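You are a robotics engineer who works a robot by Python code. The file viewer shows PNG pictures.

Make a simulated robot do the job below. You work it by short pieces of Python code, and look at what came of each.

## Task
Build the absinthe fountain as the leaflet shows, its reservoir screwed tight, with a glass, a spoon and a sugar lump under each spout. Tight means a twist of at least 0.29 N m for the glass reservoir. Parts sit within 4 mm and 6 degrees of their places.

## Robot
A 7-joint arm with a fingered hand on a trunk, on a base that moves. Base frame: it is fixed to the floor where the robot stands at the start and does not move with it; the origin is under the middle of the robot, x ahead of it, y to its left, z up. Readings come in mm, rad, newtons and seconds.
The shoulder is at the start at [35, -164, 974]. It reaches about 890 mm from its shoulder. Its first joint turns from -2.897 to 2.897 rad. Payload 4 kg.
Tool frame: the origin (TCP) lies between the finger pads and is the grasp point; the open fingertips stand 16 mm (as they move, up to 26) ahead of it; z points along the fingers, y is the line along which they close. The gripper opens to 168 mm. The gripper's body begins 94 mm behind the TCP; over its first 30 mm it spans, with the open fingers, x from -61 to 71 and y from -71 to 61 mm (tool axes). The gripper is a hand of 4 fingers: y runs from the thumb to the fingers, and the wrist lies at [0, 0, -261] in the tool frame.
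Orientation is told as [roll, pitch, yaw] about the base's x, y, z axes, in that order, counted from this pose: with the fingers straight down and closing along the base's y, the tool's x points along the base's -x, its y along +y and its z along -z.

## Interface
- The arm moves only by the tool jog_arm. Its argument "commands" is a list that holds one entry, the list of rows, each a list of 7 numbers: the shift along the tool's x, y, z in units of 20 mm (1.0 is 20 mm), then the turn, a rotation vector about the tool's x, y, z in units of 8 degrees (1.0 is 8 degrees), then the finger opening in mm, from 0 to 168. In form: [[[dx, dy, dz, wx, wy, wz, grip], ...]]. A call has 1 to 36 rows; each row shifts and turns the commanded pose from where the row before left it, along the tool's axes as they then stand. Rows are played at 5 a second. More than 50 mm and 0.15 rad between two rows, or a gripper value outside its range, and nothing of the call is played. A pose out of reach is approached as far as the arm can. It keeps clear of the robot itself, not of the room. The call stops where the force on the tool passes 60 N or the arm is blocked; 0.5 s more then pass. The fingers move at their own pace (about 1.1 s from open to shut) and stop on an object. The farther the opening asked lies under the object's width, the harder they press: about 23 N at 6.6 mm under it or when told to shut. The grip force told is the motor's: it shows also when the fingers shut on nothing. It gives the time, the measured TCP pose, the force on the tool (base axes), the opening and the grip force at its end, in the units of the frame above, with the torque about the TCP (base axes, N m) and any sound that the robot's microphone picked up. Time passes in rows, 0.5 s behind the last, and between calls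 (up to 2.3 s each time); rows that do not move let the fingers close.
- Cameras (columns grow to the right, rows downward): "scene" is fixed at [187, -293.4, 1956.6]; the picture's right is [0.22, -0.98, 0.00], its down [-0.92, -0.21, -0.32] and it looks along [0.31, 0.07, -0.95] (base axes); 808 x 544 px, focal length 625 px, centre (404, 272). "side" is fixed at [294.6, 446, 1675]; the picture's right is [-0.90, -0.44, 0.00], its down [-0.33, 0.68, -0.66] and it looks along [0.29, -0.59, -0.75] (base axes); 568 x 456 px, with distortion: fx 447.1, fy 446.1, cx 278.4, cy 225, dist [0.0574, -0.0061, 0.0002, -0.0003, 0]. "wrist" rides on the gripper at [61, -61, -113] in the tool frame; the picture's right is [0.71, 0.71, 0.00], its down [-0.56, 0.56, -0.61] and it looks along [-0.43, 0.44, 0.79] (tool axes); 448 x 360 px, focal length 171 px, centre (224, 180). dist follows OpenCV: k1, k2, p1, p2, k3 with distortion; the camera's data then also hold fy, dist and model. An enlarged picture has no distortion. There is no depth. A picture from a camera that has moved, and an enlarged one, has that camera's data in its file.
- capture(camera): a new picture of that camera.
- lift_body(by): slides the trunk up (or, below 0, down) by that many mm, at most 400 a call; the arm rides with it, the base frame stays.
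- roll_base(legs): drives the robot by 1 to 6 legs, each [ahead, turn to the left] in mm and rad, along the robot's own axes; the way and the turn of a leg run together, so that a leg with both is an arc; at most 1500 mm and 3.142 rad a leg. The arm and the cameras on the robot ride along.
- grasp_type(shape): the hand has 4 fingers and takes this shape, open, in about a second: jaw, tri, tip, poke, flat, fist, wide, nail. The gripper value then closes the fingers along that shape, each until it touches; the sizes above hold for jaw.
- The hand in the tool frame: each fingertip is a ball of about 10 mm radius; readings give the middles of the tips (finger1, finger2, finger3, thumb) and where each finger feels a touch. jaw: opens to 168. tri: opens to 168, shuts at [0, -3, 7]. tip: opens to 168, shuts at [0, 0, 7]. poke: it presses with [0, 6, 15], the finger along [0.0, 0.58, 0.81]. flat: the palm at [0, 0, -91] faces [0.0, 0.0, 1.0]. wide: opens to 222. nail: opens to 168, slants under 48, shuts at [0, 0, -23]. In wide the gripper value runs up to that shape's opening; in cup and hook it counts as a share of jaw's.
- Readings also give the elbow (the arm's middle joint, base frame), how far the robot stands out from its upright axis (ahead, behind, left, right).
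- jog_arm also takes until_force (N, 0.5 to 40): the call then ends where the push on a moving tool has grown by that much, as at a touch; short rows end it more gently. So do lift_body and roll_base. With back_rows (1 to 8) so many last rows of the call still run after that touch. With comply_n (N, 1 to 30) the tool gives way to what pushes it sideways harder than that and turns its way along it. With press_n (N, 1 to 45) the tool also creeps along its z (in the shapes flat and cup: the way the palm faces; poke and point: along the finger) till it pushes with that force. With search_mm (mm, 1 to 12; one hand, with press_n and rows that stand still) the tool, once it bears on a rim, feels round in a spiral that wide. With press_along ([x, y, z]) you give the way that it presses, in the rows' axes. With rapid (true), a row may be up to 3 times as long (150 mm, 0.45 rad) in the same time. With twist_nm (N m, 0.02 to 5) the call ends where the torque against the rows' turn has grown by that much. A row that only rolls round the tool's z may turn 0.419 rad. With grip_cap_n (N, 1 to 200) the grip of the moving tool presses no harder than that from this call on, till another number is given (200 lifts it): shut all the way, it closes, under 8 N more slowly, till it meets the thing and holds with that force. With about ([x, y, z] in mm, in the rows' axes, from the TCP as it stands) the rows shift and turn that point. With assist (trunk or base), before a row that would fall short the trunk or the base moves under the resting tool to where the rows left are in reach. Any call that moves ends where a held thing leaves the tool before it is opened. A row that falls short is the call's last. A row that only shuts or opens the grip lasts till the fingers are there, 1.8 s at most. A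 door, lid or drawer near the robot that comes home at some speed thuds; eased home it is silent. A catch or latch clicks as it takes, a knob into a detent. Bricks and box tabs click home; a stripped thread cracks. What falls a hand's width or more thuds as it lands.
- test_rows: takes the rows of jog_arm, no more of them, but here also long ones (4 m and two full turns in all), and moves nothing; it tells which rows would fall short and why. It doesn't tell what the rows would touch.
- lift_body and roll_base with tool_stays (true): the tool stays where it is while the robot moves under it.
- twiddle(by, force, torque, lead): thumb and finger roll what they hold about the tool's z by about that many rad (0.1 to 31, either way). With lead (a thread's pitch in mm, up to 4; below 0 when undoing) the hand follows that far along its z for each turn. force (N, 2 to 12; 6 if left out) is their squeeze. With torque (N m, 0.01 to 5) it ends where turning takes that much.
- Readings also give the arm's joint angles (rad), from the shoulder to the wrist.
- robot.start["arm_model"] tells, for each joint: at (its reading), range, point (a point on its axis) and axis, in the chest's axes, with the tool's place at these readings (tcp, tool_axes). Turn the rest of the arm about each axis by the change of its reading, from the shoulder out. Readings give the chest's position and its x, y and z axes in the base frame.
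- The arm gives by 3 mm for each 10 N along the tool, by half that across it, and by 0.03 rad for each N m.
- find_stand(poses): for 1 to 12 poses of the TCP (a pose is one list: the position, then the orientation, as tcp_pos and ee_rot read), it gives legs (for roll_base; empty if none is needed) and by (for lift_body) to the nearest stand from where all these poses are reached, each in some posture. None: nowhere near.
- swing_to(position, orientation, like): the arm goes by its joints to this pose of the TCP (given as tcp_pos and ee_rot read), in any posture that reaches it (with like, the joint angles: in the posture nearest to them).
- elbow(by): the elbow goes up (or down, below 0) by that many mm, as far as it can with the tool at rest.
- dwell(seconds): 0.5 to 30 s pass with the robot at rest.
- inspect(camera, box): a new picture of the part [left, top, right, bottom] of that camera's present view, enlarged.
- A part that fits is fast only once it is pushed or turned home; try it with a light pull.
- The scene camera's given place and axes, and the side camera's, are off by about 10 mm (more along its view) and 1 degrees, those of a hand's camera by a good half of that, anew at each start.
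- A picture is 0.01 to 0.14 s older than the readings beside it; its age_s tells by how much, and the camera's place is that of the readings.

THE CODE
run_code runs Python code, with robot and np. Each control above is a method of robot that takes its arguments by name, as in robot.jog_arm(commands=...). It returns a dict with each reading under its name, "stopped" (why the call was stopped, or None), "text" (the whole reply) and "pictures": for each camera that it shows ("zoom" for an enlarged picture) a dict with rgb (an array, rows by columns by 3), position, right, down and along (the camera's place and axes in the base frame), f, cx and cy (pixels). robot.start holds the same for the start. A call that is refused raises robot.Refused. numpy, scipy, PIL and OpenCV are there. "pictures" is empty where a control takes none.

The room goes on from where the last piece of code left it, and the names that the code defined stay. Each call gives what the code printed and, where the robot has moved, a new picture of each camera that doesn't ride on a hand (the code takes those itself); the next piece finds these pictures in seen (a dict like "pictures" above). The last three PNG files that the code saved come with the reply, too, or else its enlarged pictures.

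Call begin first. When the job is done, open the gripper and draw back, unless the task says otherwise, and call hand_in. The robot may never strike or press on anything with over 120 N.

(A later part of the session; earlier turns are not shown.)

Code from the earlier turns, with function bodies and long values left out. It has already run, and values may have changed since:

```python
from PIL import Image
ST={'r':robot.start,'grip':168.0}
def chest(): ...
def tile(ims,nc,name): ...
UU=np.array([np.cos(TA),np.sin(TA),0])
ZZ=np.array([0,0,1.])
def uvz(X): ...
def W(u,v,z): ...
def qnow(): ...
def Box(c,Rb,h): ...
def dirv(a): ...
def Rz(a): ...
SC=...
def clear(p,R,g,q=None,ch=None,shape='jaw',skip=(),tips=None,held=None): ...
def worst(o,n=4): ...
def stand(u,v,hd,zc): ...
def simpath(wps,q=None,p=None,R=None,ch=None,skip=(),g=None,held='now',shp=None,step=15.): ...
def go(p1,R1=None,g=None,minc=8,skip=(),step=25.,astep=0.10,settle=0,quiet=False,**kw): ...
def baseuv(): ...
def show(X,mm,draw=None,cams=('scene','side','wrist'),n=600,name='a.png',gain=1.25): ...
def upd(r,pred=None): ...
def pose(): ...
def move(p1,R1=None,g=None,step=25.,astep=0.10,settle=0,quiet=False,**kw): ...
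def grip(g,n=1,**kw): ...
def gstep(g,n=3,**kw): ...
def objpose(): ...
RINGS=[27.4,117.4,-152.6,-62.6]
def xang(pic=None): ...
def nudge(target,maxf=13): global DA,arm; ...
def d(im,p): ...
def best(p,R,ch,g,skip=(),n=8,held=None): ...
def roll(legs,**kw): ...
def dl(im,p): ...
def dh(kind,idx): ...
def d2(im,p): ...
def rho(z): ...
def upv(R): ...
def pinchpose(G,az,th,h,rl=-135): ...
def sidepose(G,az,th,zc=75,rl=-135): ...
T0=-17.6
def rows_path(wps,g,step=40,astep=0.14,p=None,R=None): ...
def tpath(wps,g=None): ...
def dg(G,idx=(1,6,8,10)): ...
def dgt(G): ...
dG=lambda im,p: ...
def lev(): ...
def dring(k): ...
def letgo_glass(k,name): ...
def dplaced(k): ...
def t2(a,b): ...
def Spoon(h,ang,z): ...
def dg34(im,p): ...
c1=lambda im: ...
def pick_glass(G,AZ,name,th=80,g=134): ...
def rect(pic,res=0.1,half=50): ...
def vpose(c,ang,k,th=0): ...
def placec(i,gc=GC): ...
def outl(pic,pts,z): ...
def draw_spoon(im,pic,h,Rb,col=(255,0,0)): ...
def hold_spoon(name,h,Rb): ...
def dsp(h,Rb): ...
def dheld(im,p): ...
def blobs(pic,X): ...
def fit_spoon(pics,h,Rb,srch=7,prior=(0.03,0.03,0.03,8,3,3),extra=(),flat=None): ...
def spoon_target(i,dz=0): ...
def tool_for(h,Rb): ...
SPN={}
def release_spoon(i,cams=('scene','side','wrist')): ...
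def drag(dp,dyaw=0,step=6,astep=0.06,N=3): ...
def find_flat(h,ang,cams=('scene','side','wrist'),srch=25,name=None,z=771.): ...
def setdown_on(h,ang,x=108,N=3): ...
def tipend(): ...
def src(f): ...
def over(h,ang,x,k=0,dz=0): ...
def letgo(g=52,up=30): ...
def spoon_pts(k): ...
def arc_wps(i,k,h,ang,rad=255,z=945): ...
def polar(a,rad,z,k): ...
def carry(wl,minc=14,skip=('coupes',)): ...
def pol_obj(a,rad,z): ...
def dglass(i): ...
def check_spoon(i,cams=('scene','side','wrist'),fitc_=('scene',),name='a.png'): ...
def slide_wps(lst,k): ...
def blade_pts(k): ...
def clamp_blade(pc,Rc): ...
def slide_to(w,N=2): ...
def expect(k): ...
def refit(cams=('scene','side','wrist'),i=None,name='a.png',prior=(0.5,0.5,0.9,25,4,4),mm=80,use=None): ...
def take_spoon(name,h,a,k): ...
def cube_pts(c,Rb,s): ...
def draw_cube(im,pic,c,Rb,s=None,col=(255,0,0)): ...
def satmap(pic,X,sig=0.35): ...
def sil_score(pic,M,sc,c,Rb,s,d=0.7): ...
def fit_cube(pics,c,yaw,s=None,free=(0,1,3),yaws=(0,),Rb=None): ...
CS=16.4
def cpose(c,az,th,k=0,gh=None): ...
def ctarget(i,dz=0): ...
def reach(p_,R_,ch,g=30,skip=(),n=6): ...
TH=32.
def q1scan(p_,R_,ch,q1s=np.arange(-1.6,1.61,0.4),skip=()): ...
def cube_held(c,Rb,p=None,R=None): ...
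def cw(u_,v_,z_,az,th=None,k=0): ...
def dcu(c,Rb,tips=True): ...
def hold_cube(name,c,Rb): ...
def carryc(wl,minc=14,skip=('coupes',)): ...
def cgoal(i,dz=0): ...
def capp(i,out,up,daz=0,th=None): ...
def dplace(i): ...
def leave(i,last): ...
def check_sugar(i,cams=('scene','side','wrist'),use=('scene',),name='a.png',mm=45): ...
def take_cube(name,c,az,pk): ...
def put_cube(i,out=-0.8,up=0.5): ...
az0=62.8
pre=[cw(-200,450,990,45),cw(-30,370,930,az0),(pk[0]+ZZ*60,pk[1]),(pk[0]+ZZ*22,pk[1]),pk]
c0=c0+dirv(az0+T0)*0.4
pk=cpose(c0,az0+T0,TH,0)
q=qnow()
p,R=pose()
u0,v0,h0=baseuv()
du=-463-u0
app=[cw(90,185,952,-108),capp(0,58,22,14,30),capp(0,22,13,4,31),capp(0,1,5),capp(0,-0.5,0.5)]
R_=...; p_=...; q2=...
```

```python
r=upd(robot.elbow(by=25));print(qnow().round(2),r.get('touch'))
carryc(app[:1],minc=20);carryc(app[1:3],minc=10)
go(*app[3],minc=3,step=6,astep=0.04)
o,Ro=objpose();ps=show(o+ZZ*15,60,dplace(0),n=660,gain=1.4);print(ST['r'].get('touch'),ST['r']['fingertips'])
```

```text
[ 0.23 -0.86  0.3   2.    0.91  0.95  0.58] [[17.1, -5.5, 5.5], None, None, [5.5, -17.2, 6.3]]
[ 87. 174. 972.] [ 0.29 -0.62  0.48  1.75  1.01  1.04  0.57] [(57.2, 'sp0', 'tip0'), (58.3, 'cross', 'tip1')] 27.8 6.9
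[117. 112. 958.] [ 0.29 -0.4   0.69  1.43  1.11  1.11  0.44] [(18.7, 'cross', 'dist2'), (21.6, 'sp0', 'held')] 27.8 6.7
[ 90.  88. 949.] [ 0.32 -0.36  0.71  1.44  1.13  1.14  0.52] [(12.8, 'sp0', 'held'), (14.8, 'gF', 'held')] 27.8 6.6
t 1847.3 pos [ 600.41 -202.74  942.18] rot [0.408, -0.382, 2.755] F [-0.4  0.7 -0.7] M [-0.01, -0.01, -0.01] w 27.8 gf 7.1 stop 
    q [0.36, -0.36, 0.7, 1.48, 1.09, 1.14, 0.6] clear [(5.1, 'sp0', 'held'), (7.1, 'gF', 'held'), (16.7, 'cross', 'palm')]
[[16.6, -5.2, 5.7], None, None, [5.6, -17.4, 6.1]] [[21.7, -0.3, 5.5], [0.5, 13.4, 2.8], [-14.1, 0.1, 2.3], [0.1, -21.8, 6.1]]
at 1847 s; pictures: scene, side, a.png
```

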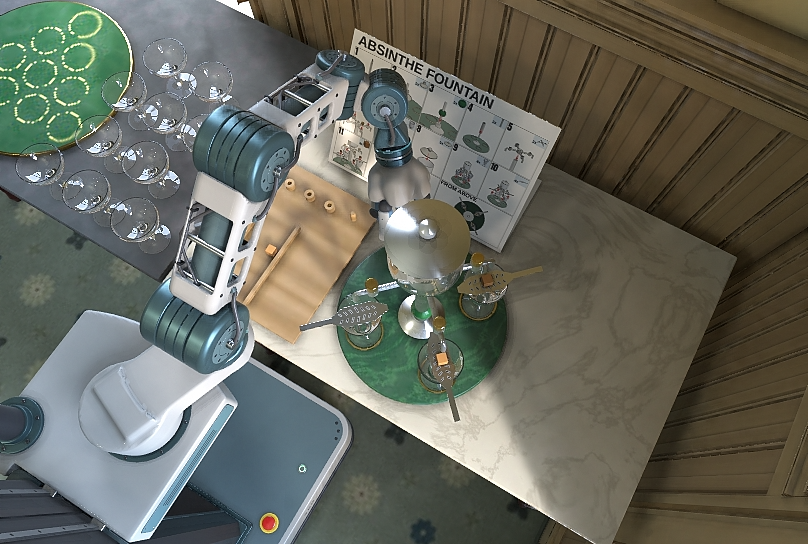

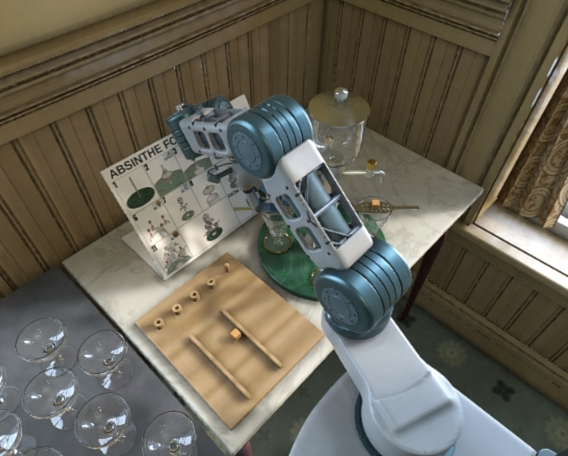

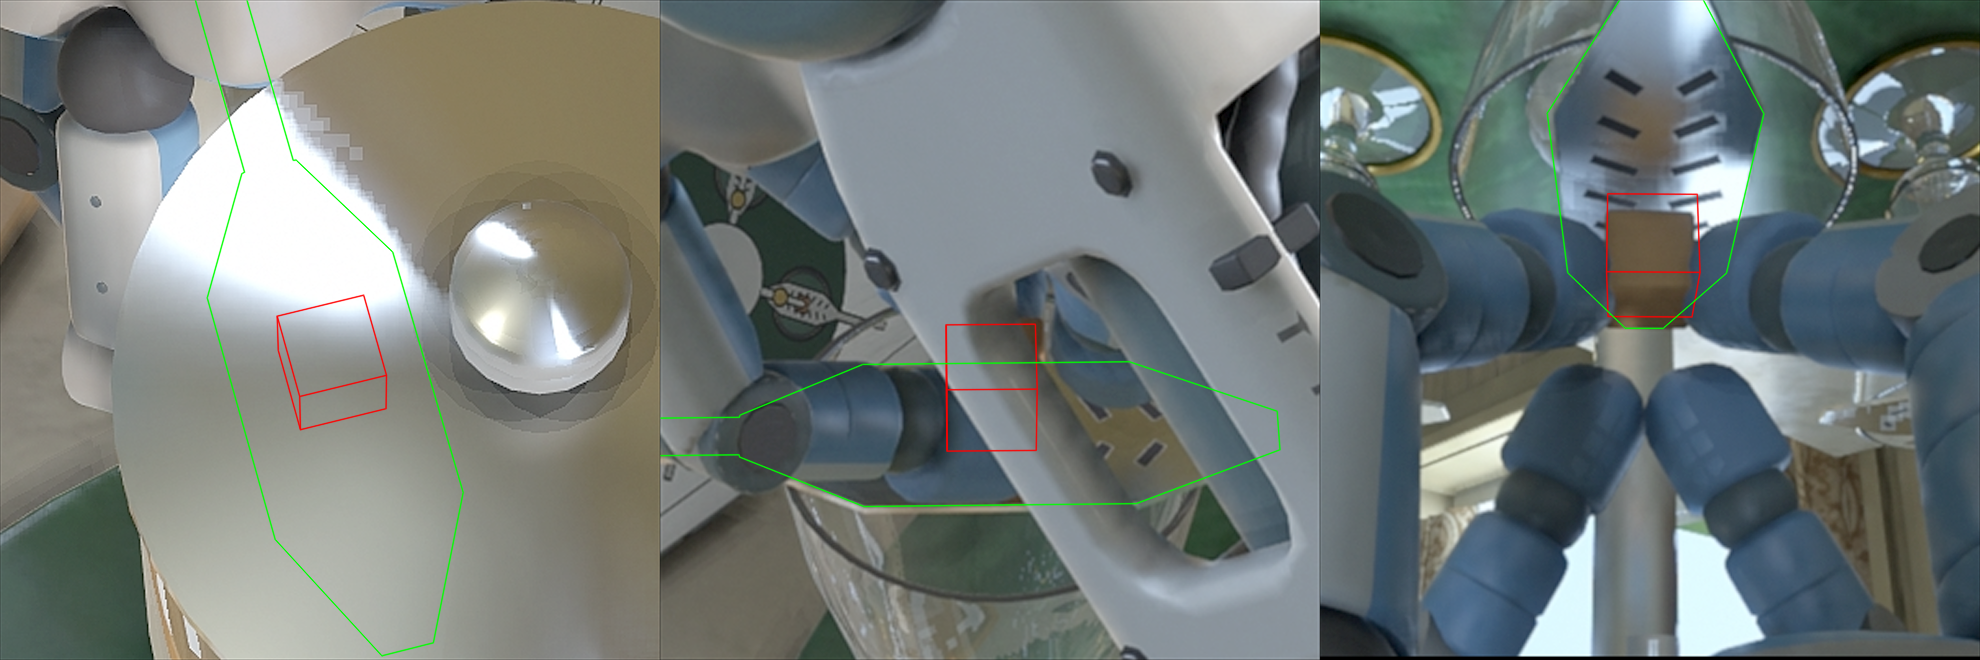

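```python
def put_cube(i,out=-0.4,up=0.5,left=0.7):
    p1,R1=capp(i,out,up);r=move(p1+dirv(RINGS[i]+270)*left,R1,step=1.5,settle=1);print(r.get('touch'))
    r=grip(30,2);r=gstep(37,3)
    ST['held']=None;SC['su%d'%i]=Box(cgoal(i),Rz(RINGS[i]),(CS/2,)*3)
    ps=show(cgoal(i),45,lambda im,p_:(draw_cube(im,p_,cgoal(i),Rz(RINGS[i]),col=(0,255,0)),draw_spoon(im,p_,*SPN[i],(0,255,0))),cams=('side','wrist'),n=660,gain=1.4,name='b.png')
    return r
r=put_cube(0);assert not r.get('touch')
leave(0,-14)
carryc([cw(85,200,962,-105),cw(60,262,965,-88)],minc=14)
roll([(-110,0)])
check_sugar(0,cams=('side','wrist'),use=('side',),mm=60)
```

```text
t 1848.8 pos [ 599.45 -204.13  937.36] rot [0.417, -0.385, 2.754] F [ 0.5 -1.  -0.4] M [0.01, -0.01, -0.01] w 27.8 gf 7.3 stop 
[[17.6, -4.6, 6.7], None, None, [5.6, -16.6, 6.0]]
37 w 37.6 gf 0.2 F [-1.2, 0.5, 0.3] tips [[27.5, 0.5, 7.4], [-0.1, 25.9, 6.3], [-25.9, 0.3, 5.7], [0.2, -26.5, 6.0]] touch None
t 1853.9 pos [ 650.62 -179.83  963.45] rot [0.387, -0.366, 3.005] F [ 0.  -0.2  0.6] M [-0.01, 0.01, -0.02] w 42.1 gf 0.1 stop 
    q [0.26, -0.36, 0.7, 1.4, 1.16, 1.12, 0.38] clear [(12.4, 'cross', 'dist2'), (19.7, 'su0', 'tip3'), (23.1, 'sp0', 'tip0')]
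[ 83. 189. 982.] [ 0.27 -0.66  0.43  1.79  1.03  1.04  0.55] [(71.9, 'cross', 'tip1'), (74.4, 'sp0', 'tip0')] 42.1 0.0
[ 60. 251. 984.] [ 0.22 -0.83  0.26  2.02  0.93  0.98  0.6 ] [(80.2, 'sp1', 'link1'), (121.7, 'sp0', 'tip1')] 42.1 0.1
base [-571.7  291.8  -17.5] stop None
sugar 0 off ring centre (in,left,up) [-2.44 -3.98  0.  ] off blade centre [-2.73 -4.64] yaw 27.0 score 0.21
at 1858 s; pictures: scene, side, b.png, a.png
```

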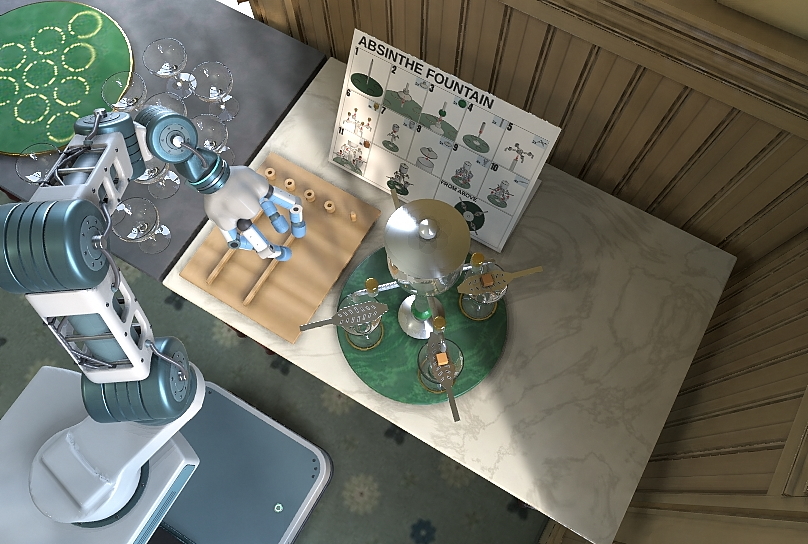

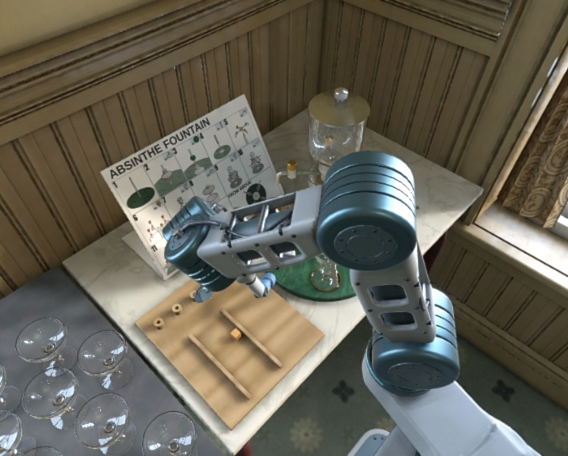

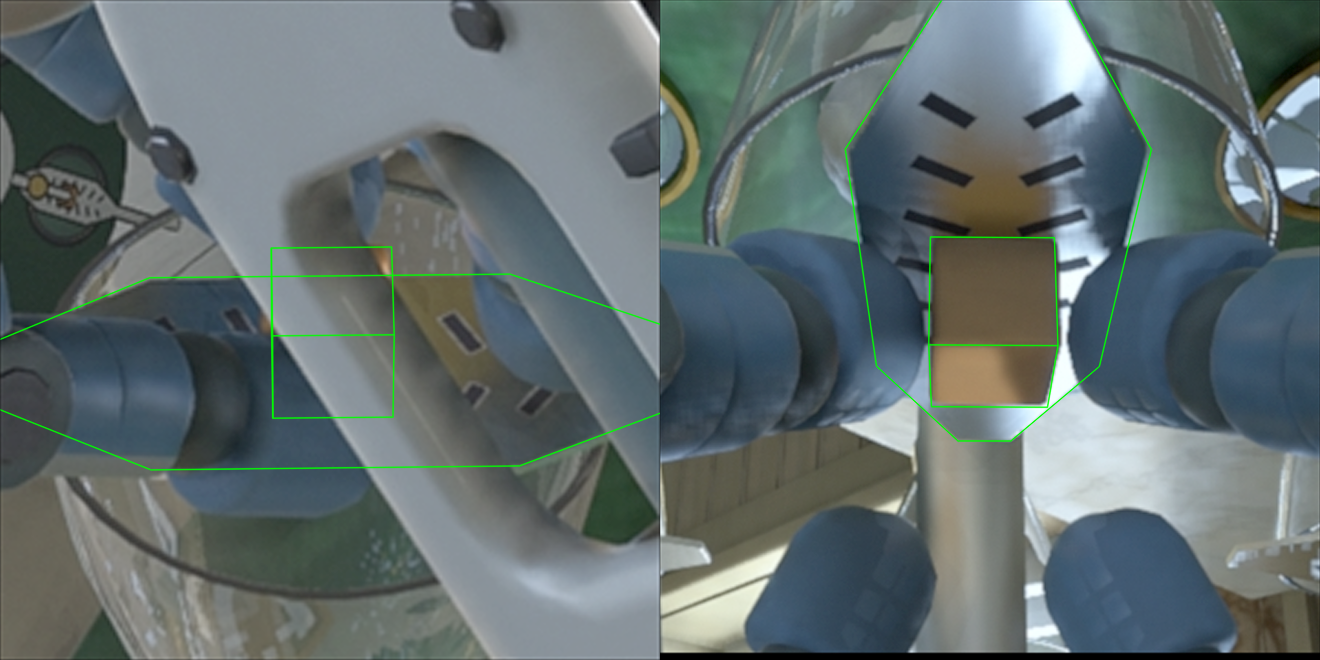

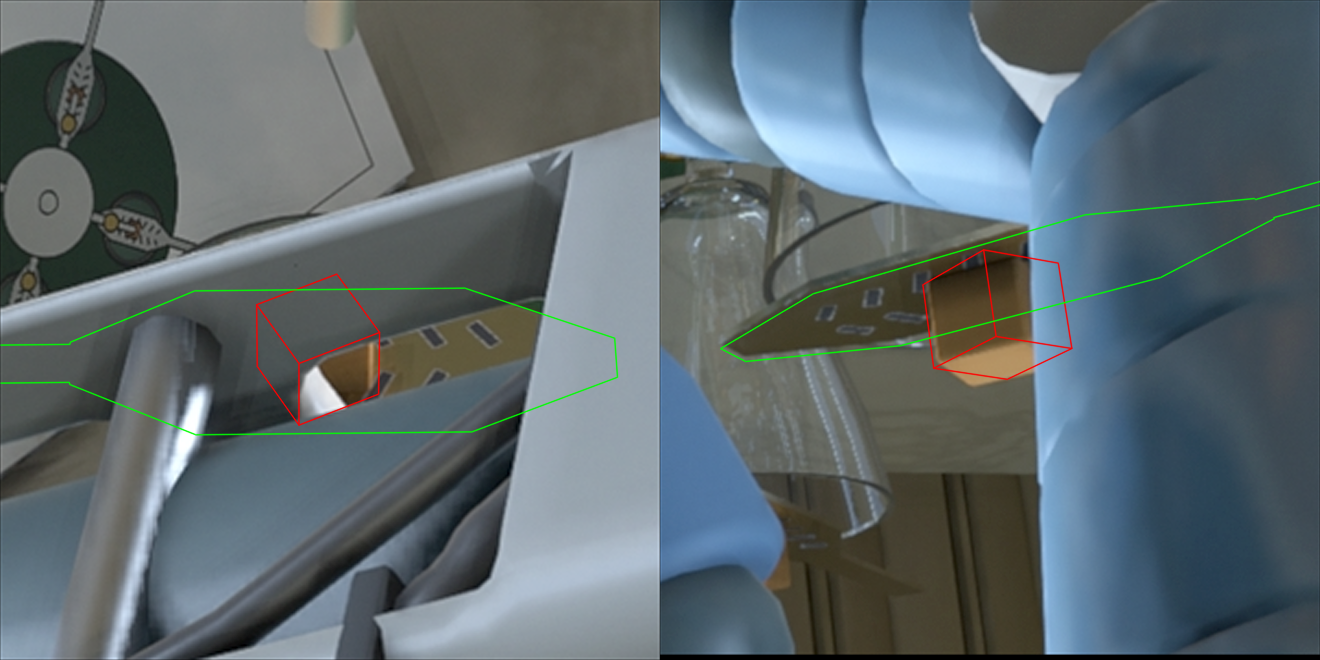

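```python
SC['su0']=Box(cgoal(0),Rz(RINGS[0]),(CS/2,)*3)
az1=-88.0;c1=W(-33.5,332.3,778.6);pk=cpose(c1,az1+T0,TH,0)
print(worst(clear(*pk,39,skip=('tray','table','coupes','cu1')),5))
carryc([cw(-35,325,930,-88),(pk[0]+ZZ*60,pk[1])],minc=15);go(pk[0]+ZZ*22,pk[1],39,minc=5,step=12,skip=('coupes',))
ps=show(c1+ZZ*8,50,dcu(c1,Rz(az1+T0)),n=660)
```

```text
[(5.3, 'rail2', 'tip3'), (20.1, 'rail1', 'knuckle0'), (63.8, 'cp1', 'cam'), (78.0, 'table2', 'cam'), (80.3, 'sock1', 'knuckle0')]
[-34. 314. 950.] [ 0.12 -0.8   0.43  1.91  0.87  0.98  0.74] [(137.8, 'cu1', 'tip0'), (142.5, 'rail2', 'tip3')] 42.1 0.0
[-34. 321. 858.] [ 0.13 -0.8   0.64  1.94  0.66  0.8   1.  ] [(46.2, 'cu1', 'tip0'), (51.7, 'rail2', 'tip3')] 42.1 0.1
t 1861.2 pos [572.92  64.89 820.2 ] rot [0.419, -0.384, -2.712] F [-0.6  0.8 -0.6] M [0.01, -0.02, 0.0] w 39.7 gf 0.0 stop 
    q [0.12, -0.78, 0.75, 1.92, 0.61, 0.72, 1.06] clear [(10.0, 'cu1', 'tip0'), (16.1, 'rail2', 'tip3'), (22.9, 'tray', 'tip0')]
at 1861 s; pictures: scene, side, a.png
```

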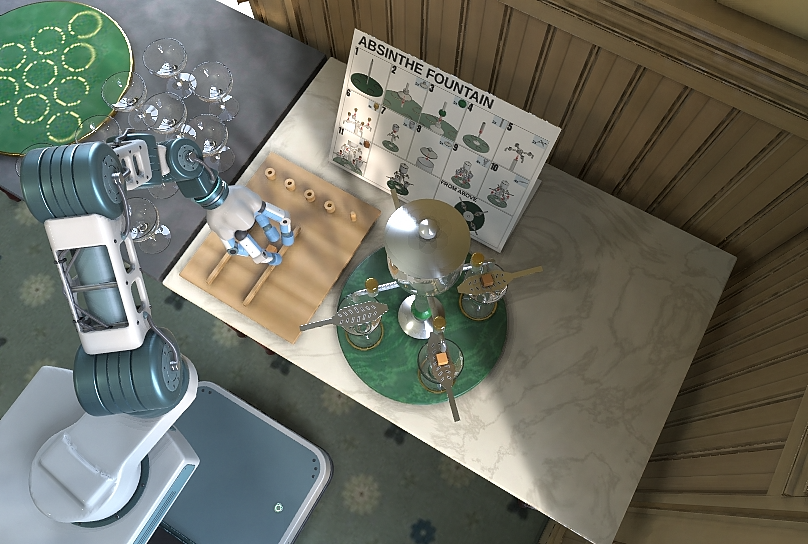

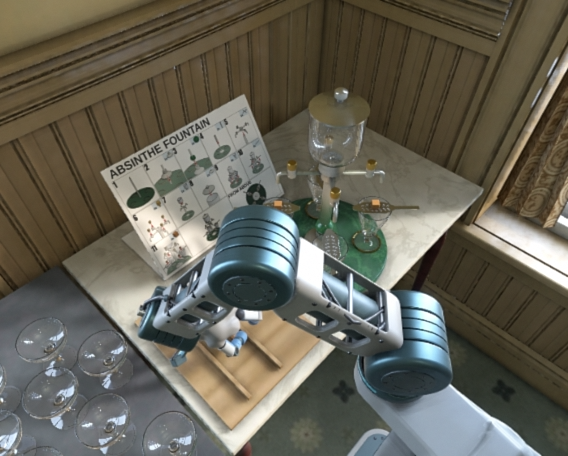

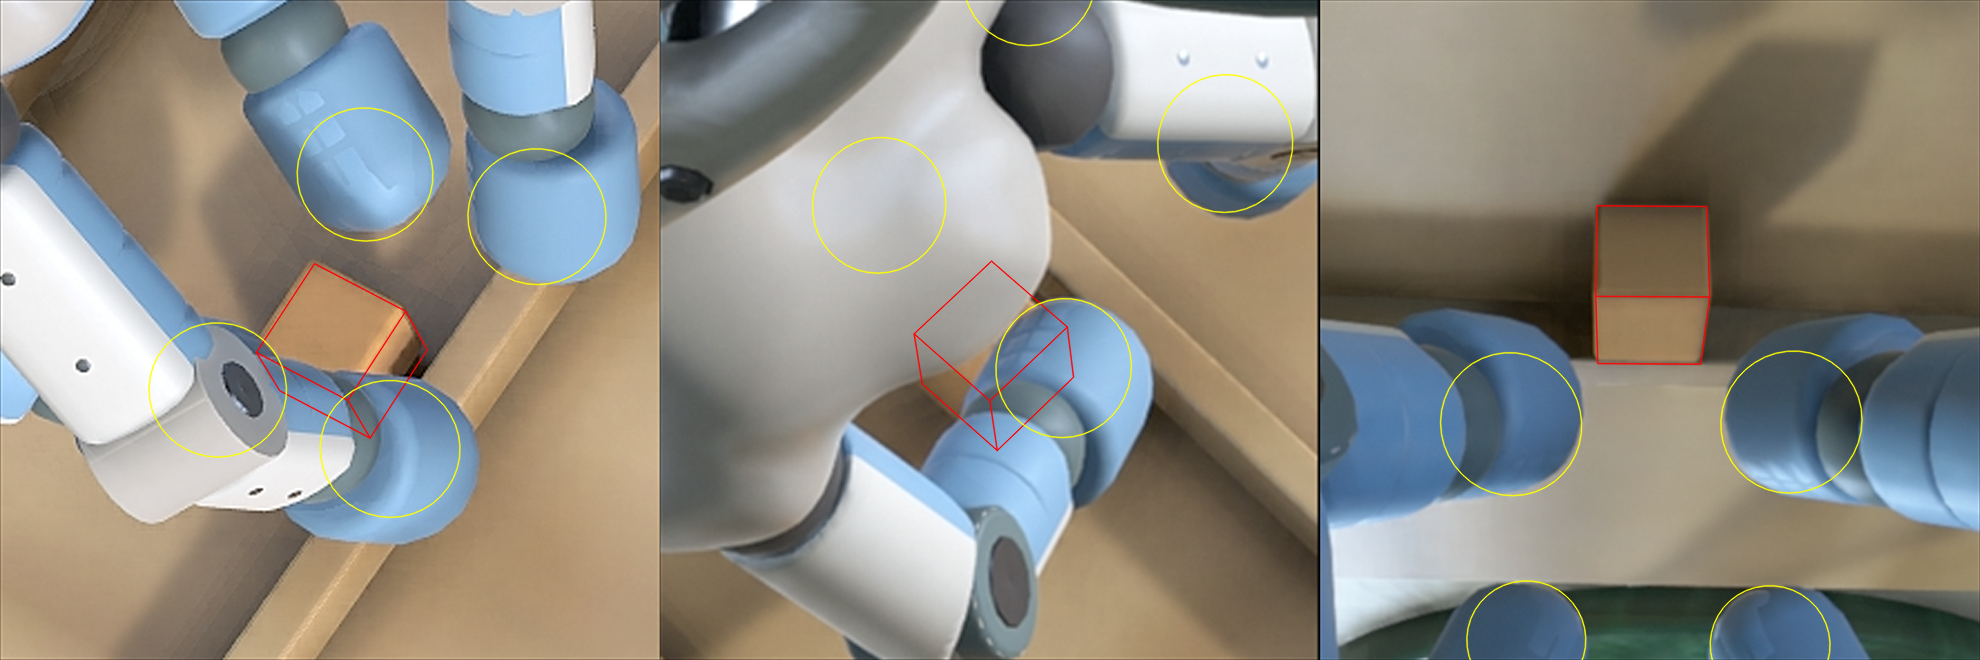

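```python
take_cube('cu1',c1,az1,pk)
app=[cw(-60,300,950,-75),cw(-125,190,955,-55),capp(1,58,24),capp(1,22,13),capp(1,1,5),capp(1,-0.5,0.5)]
q2=qnow();p_,R_=pose()
for x_ in app:
    q2,e,mn=simpath([x_],q2,p_,R_,g=28);p_,R_=x_;print(q2.round(2),round(e,2),worst(mn,4))
print(tpath(app))
```

```text
t 1863.1 pos [572.62  65.42 798.67] rot [0.418, -0.385, -2.71] F [-0.2 -0.4  0.5] M [0.01, 0.03, 0.01] w 39.8 gf 0.1 stop 
None
21 w 30.3 gf 6.9 F [0.0, 0.3, -0.2] tips [[22.5, -0.1, 5.2], [0.4, 16.0, 1.8], [-14.7, -0.2, 1.7], [0.2, -23.1, 5.2]] touch [[16.7, -4.5, 5.1], None, None, [4.4, -17.0, 5.0]]
t 1867.8 pos [572.92  65.67 868.38] rot [0.418, -0.385, -2.709] F [0.5 0.2 0.4] M [0.01, -0.02, 0.01] w 30.3 gf 7.3 stop 
[[16.8, -3.7, 4.9], None, None, [4.5, -17.3, 5.0]] [[22.5, -0.1, 5.2], [0.4, 16.0, 1.8], [-14.7, -0.2, 1.7], [0.2, -23.1, 5.2]]
[ 0.17 -0.91  0.2   2.16  0.83  0.88  0.63] 0.0 [(52.9, 'coupes', 'cam'), (70.9, 'rail2', 'held'), (82.9, 'tray', 'held'), (89.0, 'cp1', 'cam')]
[ 0.61 -1.35 -0.18  2.57  0.74  0.68  0.42] 0.0 [(46.8, 'sp1', 'tip3'), (70.5, 'cross', 'tip2'), (74.4, 'gL', 'tip2'), (98.5, 'key1', 'knuckle2')]
[ 0.94 -1.4  -0.14  2.57  0.59  0.44  0.13] 0.0 [(24.7, 'sp1', 'held'), (27.2, 'cross', 'tip1'), (29.0, 'gL', 'held'), (55.5, 'key1', 'knuckle1')]
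[ 0.98 -1.28 -0.01  2.48  0.52  0.34  0.04] 0.0 [(13.7, 'sp1', 'held'), (15.7, 'gL', 'held'), (17.3, 'cross', 'dist1'), (34.2, 'key1', 'knuckle1')]
[ 1.   -1.22  0.06  2.42  0.49  0.3  -0.01] 0.0 [(5.7, 'sp1', 'held'), (7.7, 'gL', 'held'), (17.1, 'cross', 'palm'), (23.1, 'key1', 'palm')]
[ 1.   -1.21  0.08  2.42  0.48  0.28 -0.01] 0.0 [(1.2, 'sp1', 'held'), (3.2, 'gL', 'held'), (12.9, 'cross', 'palm'), (21.5, 'key1', 'palm')]
('every row is in reach', 7)
at 1868 s; pictures: scene, side, a.png
```

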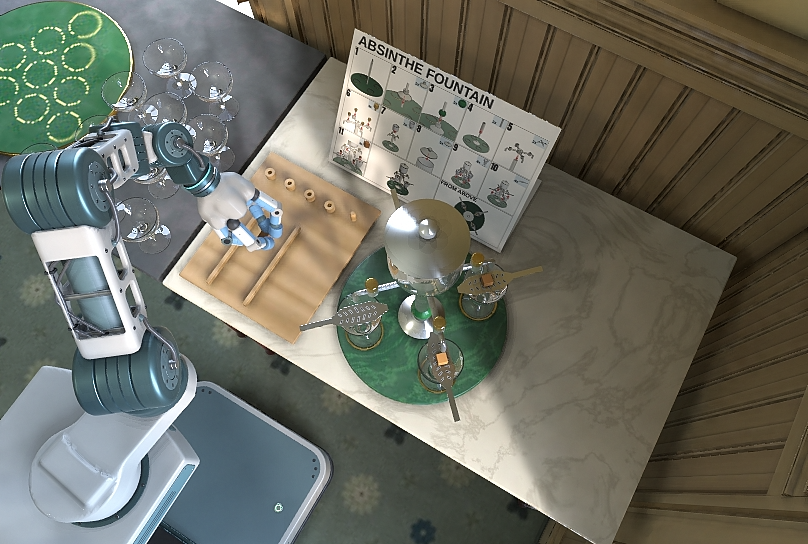

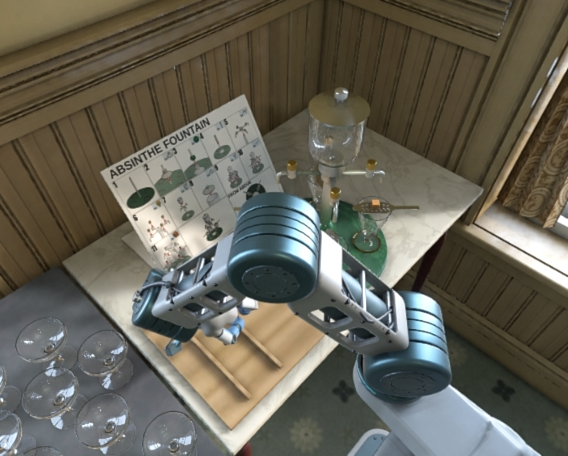

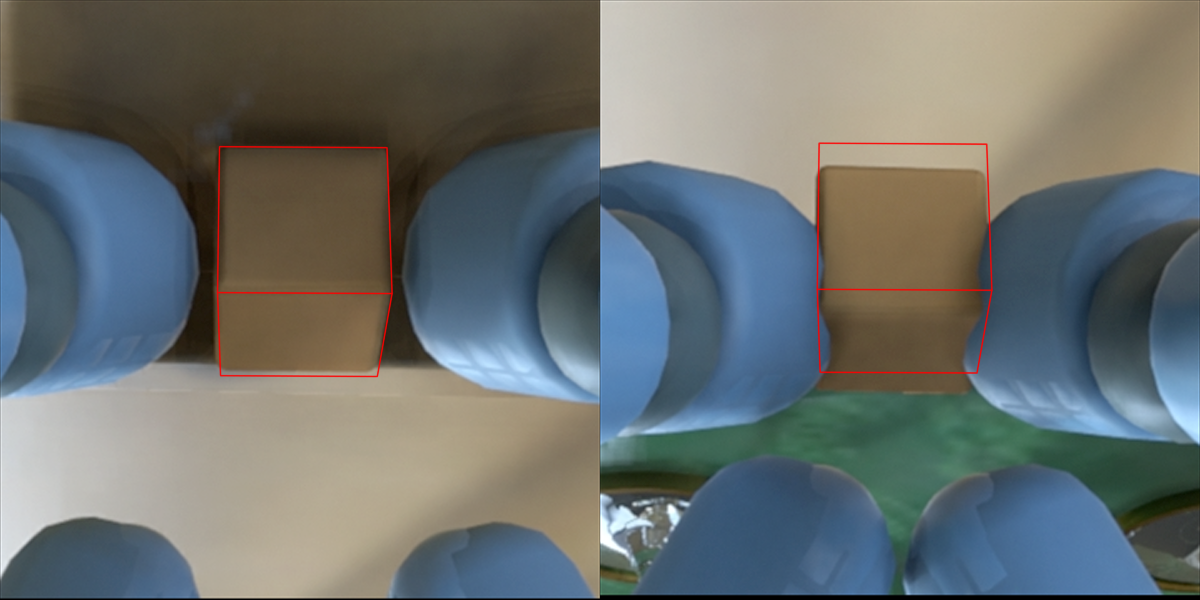

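```python
carryc([cw(-20,300,960,-75)],minc=20)
q=qnow();p,R=pose();u0,v0,h0=baseuv();print(worst(clear(p-UU*70,R,28,q,stand(u0-70,v0,h0,chest()[0][2]),held=ST['held']),3))
roll([(-70,0)])
carryc(app[1:2],minc=20);carryc(app[2:4],minc=10)
go(*app[4],minc=3,step=6,astep=0.04)
o,Ro=objpose();ps=show(o+ZZ*15,60,dplace(1),n=660,gain=1.4);print(ST['r'].get('touch'),ST['r']['fingertips'])
```

```text
[-17. 289. 980.] [ 0.15 -0.8   0.29  1.98  0.89  0.89  0.48] [(161.1, 'gL', 'tip2'), (164.9, 'sp1', 'link1')] 30.4 6.3
[(131.0, 'sp1', 'tip2'), (145.1, 'coupes', 'cam'), (155.0, 'gL', 'tip2')]
base [-642.5  296.   -17.6] stop None
[-118.  181.  974.] [ 0.43 -0.92 -0.02  2.4   0.68  0.57  0.23] [(46.3, 'sp1', 'tip3'), (70.5, 'cross', 'tip2')] 30.4 7.1
[-115.  115.  961.] [ 0.65 -0.88 -0.04  2.45  0.5   0.36 -0.04] [(24.4, 'sp1', 'held'), (27.0, 'cross', 'tip1')] 30.4 6.6
[-89.  89. 950.] [ 0.69 -0.81  0.09  2.35  0.45  0.31 -0.1 ] [(13.4, 'sp1', 'held'), (15.4, 'gL', 'held')] 30.6 7.0
t 1875.7 pos [ 458.49 -157.02  941.96] rot [0.413, -0.381, -1.96] F [0.4 0.2 0.2] M [-0.02, 0.02, -0.02] w 30.1 gf 6.7 stop 
    q [0.71, -0.77, 0.16, 2.28, 0.43, 0.28, -0.14] clear [(5.7, 'sp1', 'held'), (7.7, 'gL', 'held'), (17.1, 'cross', 'palm')]
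[[17.0, -5.3, 5.2], None, None, [4.6, -17.6, 5.4]] [[21.7, 0.1, 4.9], [0.4, 16.0, 1.8], [-14.7, -0.2, 1.7], [-0.1, -21.6, 5.1]]
at 1876 s; pictures: scene, side, a.png
```

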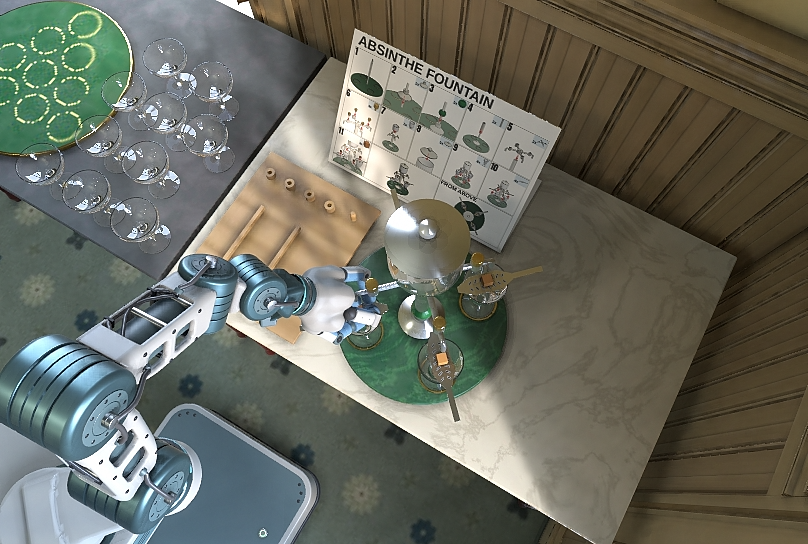

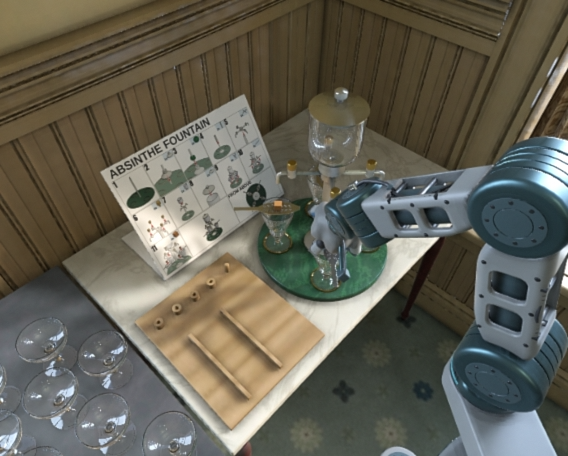

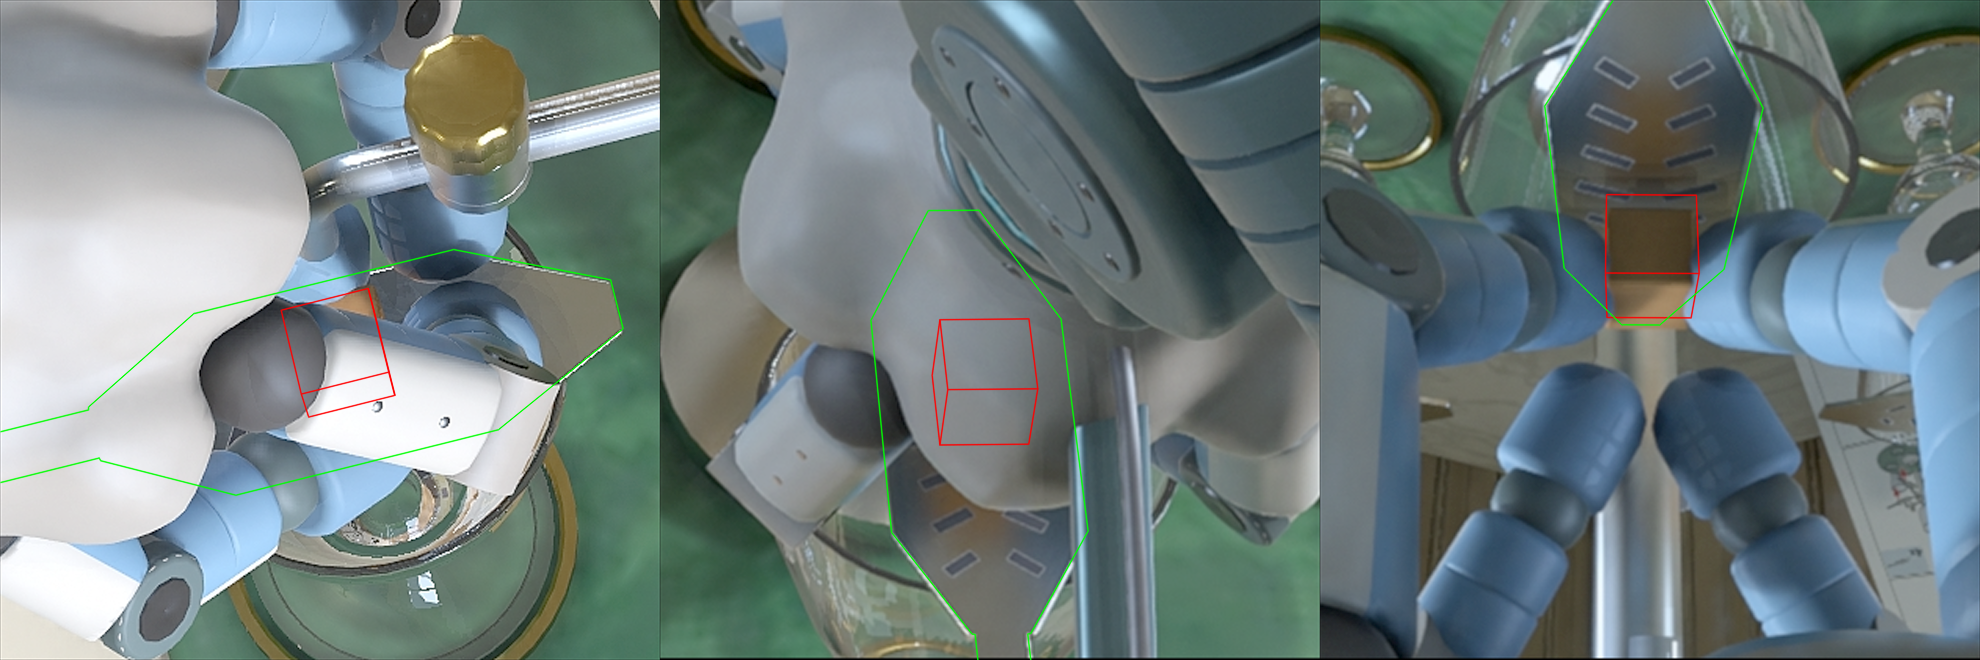

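```python
r=put_cube(1,left=0.3);assert not r.get('touch')
leave(1,1e-3)
carryc([cw(-175,185,985,-45,28)],minc=14)
roll([(-300,0)])
ims=[]
for i,cams in ((0,('side',)),(1,('scene','side')),(2,('scene','side')),(3,('scene',))):
    check_sugar(i,cams=cams,use=cams,mm=55,name='t%d.png'%i);a=np.array(Image.open('t%d.png'%i).convert('RGB'))
    ims+=[a[:,660*j:660*(j+1)] for j in range(len(cams))]
tile(ims,3,'a.png');print(xang())
```

```text
t 1877.3 pos [ 459.28 -158.2   937.26] rot [0.413, -0.381, -1.96] F [-1.1 -0.2  0.4] M [0.0, 0.01, -0.02] w 30.1 gf 7.3 stop 
[[17.2, -5.8, 4.4], None, None, [5.2, -16.3, 5.2]]
37 w 37.5 gf 0.1 F [0.9, -0.7, 0.3] tips [[26.9, -0.5, 5.6], [-1.0, 26.4, 6.2], [-26.2, 0.1, 5.7], [0.4, -27.7, 5.7]] touch None
t 1883.2 pos [ 433.5  -108.99  963.26] rot [0.393, -0.366, -1.954] F [-1.1  0.4 -0.2] M [0.03, 0.03, 0.0] w 40.8 gf 0.1 stop 
    q [0.65, -0.84, -0.04, 2.42, 0.48, 0.4, -0.07] clear [(16.4, 'cross', 'dist1'), (20.8, 'su1', 'tip0'), (23.1, 'sp1', 'tip0')]
[-167.  176. 1003.] [ 0.68 -1.25 -0.25  2.45  0.65  0.71  0.08] [(77.7, 'sp1', 'tip3'), (94.8, 'cross', 'tip2')] 40.9 0.0
base [-944.9  293.1  -17.2] stop None
sugar 0 off ring centre (in,left,up) [0.01 2.09 0.  ] off blade centre [-0.29  1.44] yaw 1.5 score 0.47
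sugar 1 off ring centre (in,left,up) [-0.94 -0.23  0.  ] off blade centre [ 0.04 -0.27] yaw 2.2 score 0.55
sugar 2 off ring centre (in,left,up) [-0.05 -1.96  0.  ] off blade centre [-0.88 -1.66] yaw -0.8 score 0.52
sugar 3 off ring centre (in,left,up) [-1.66 -0.06  0.  ] off blade centre [-1.38 -1.1 ] yaw 0.6 score 0.44
26.592562945134702
at 1887 s; pictures: scene, side, t2.png, t3.png, a.png
```

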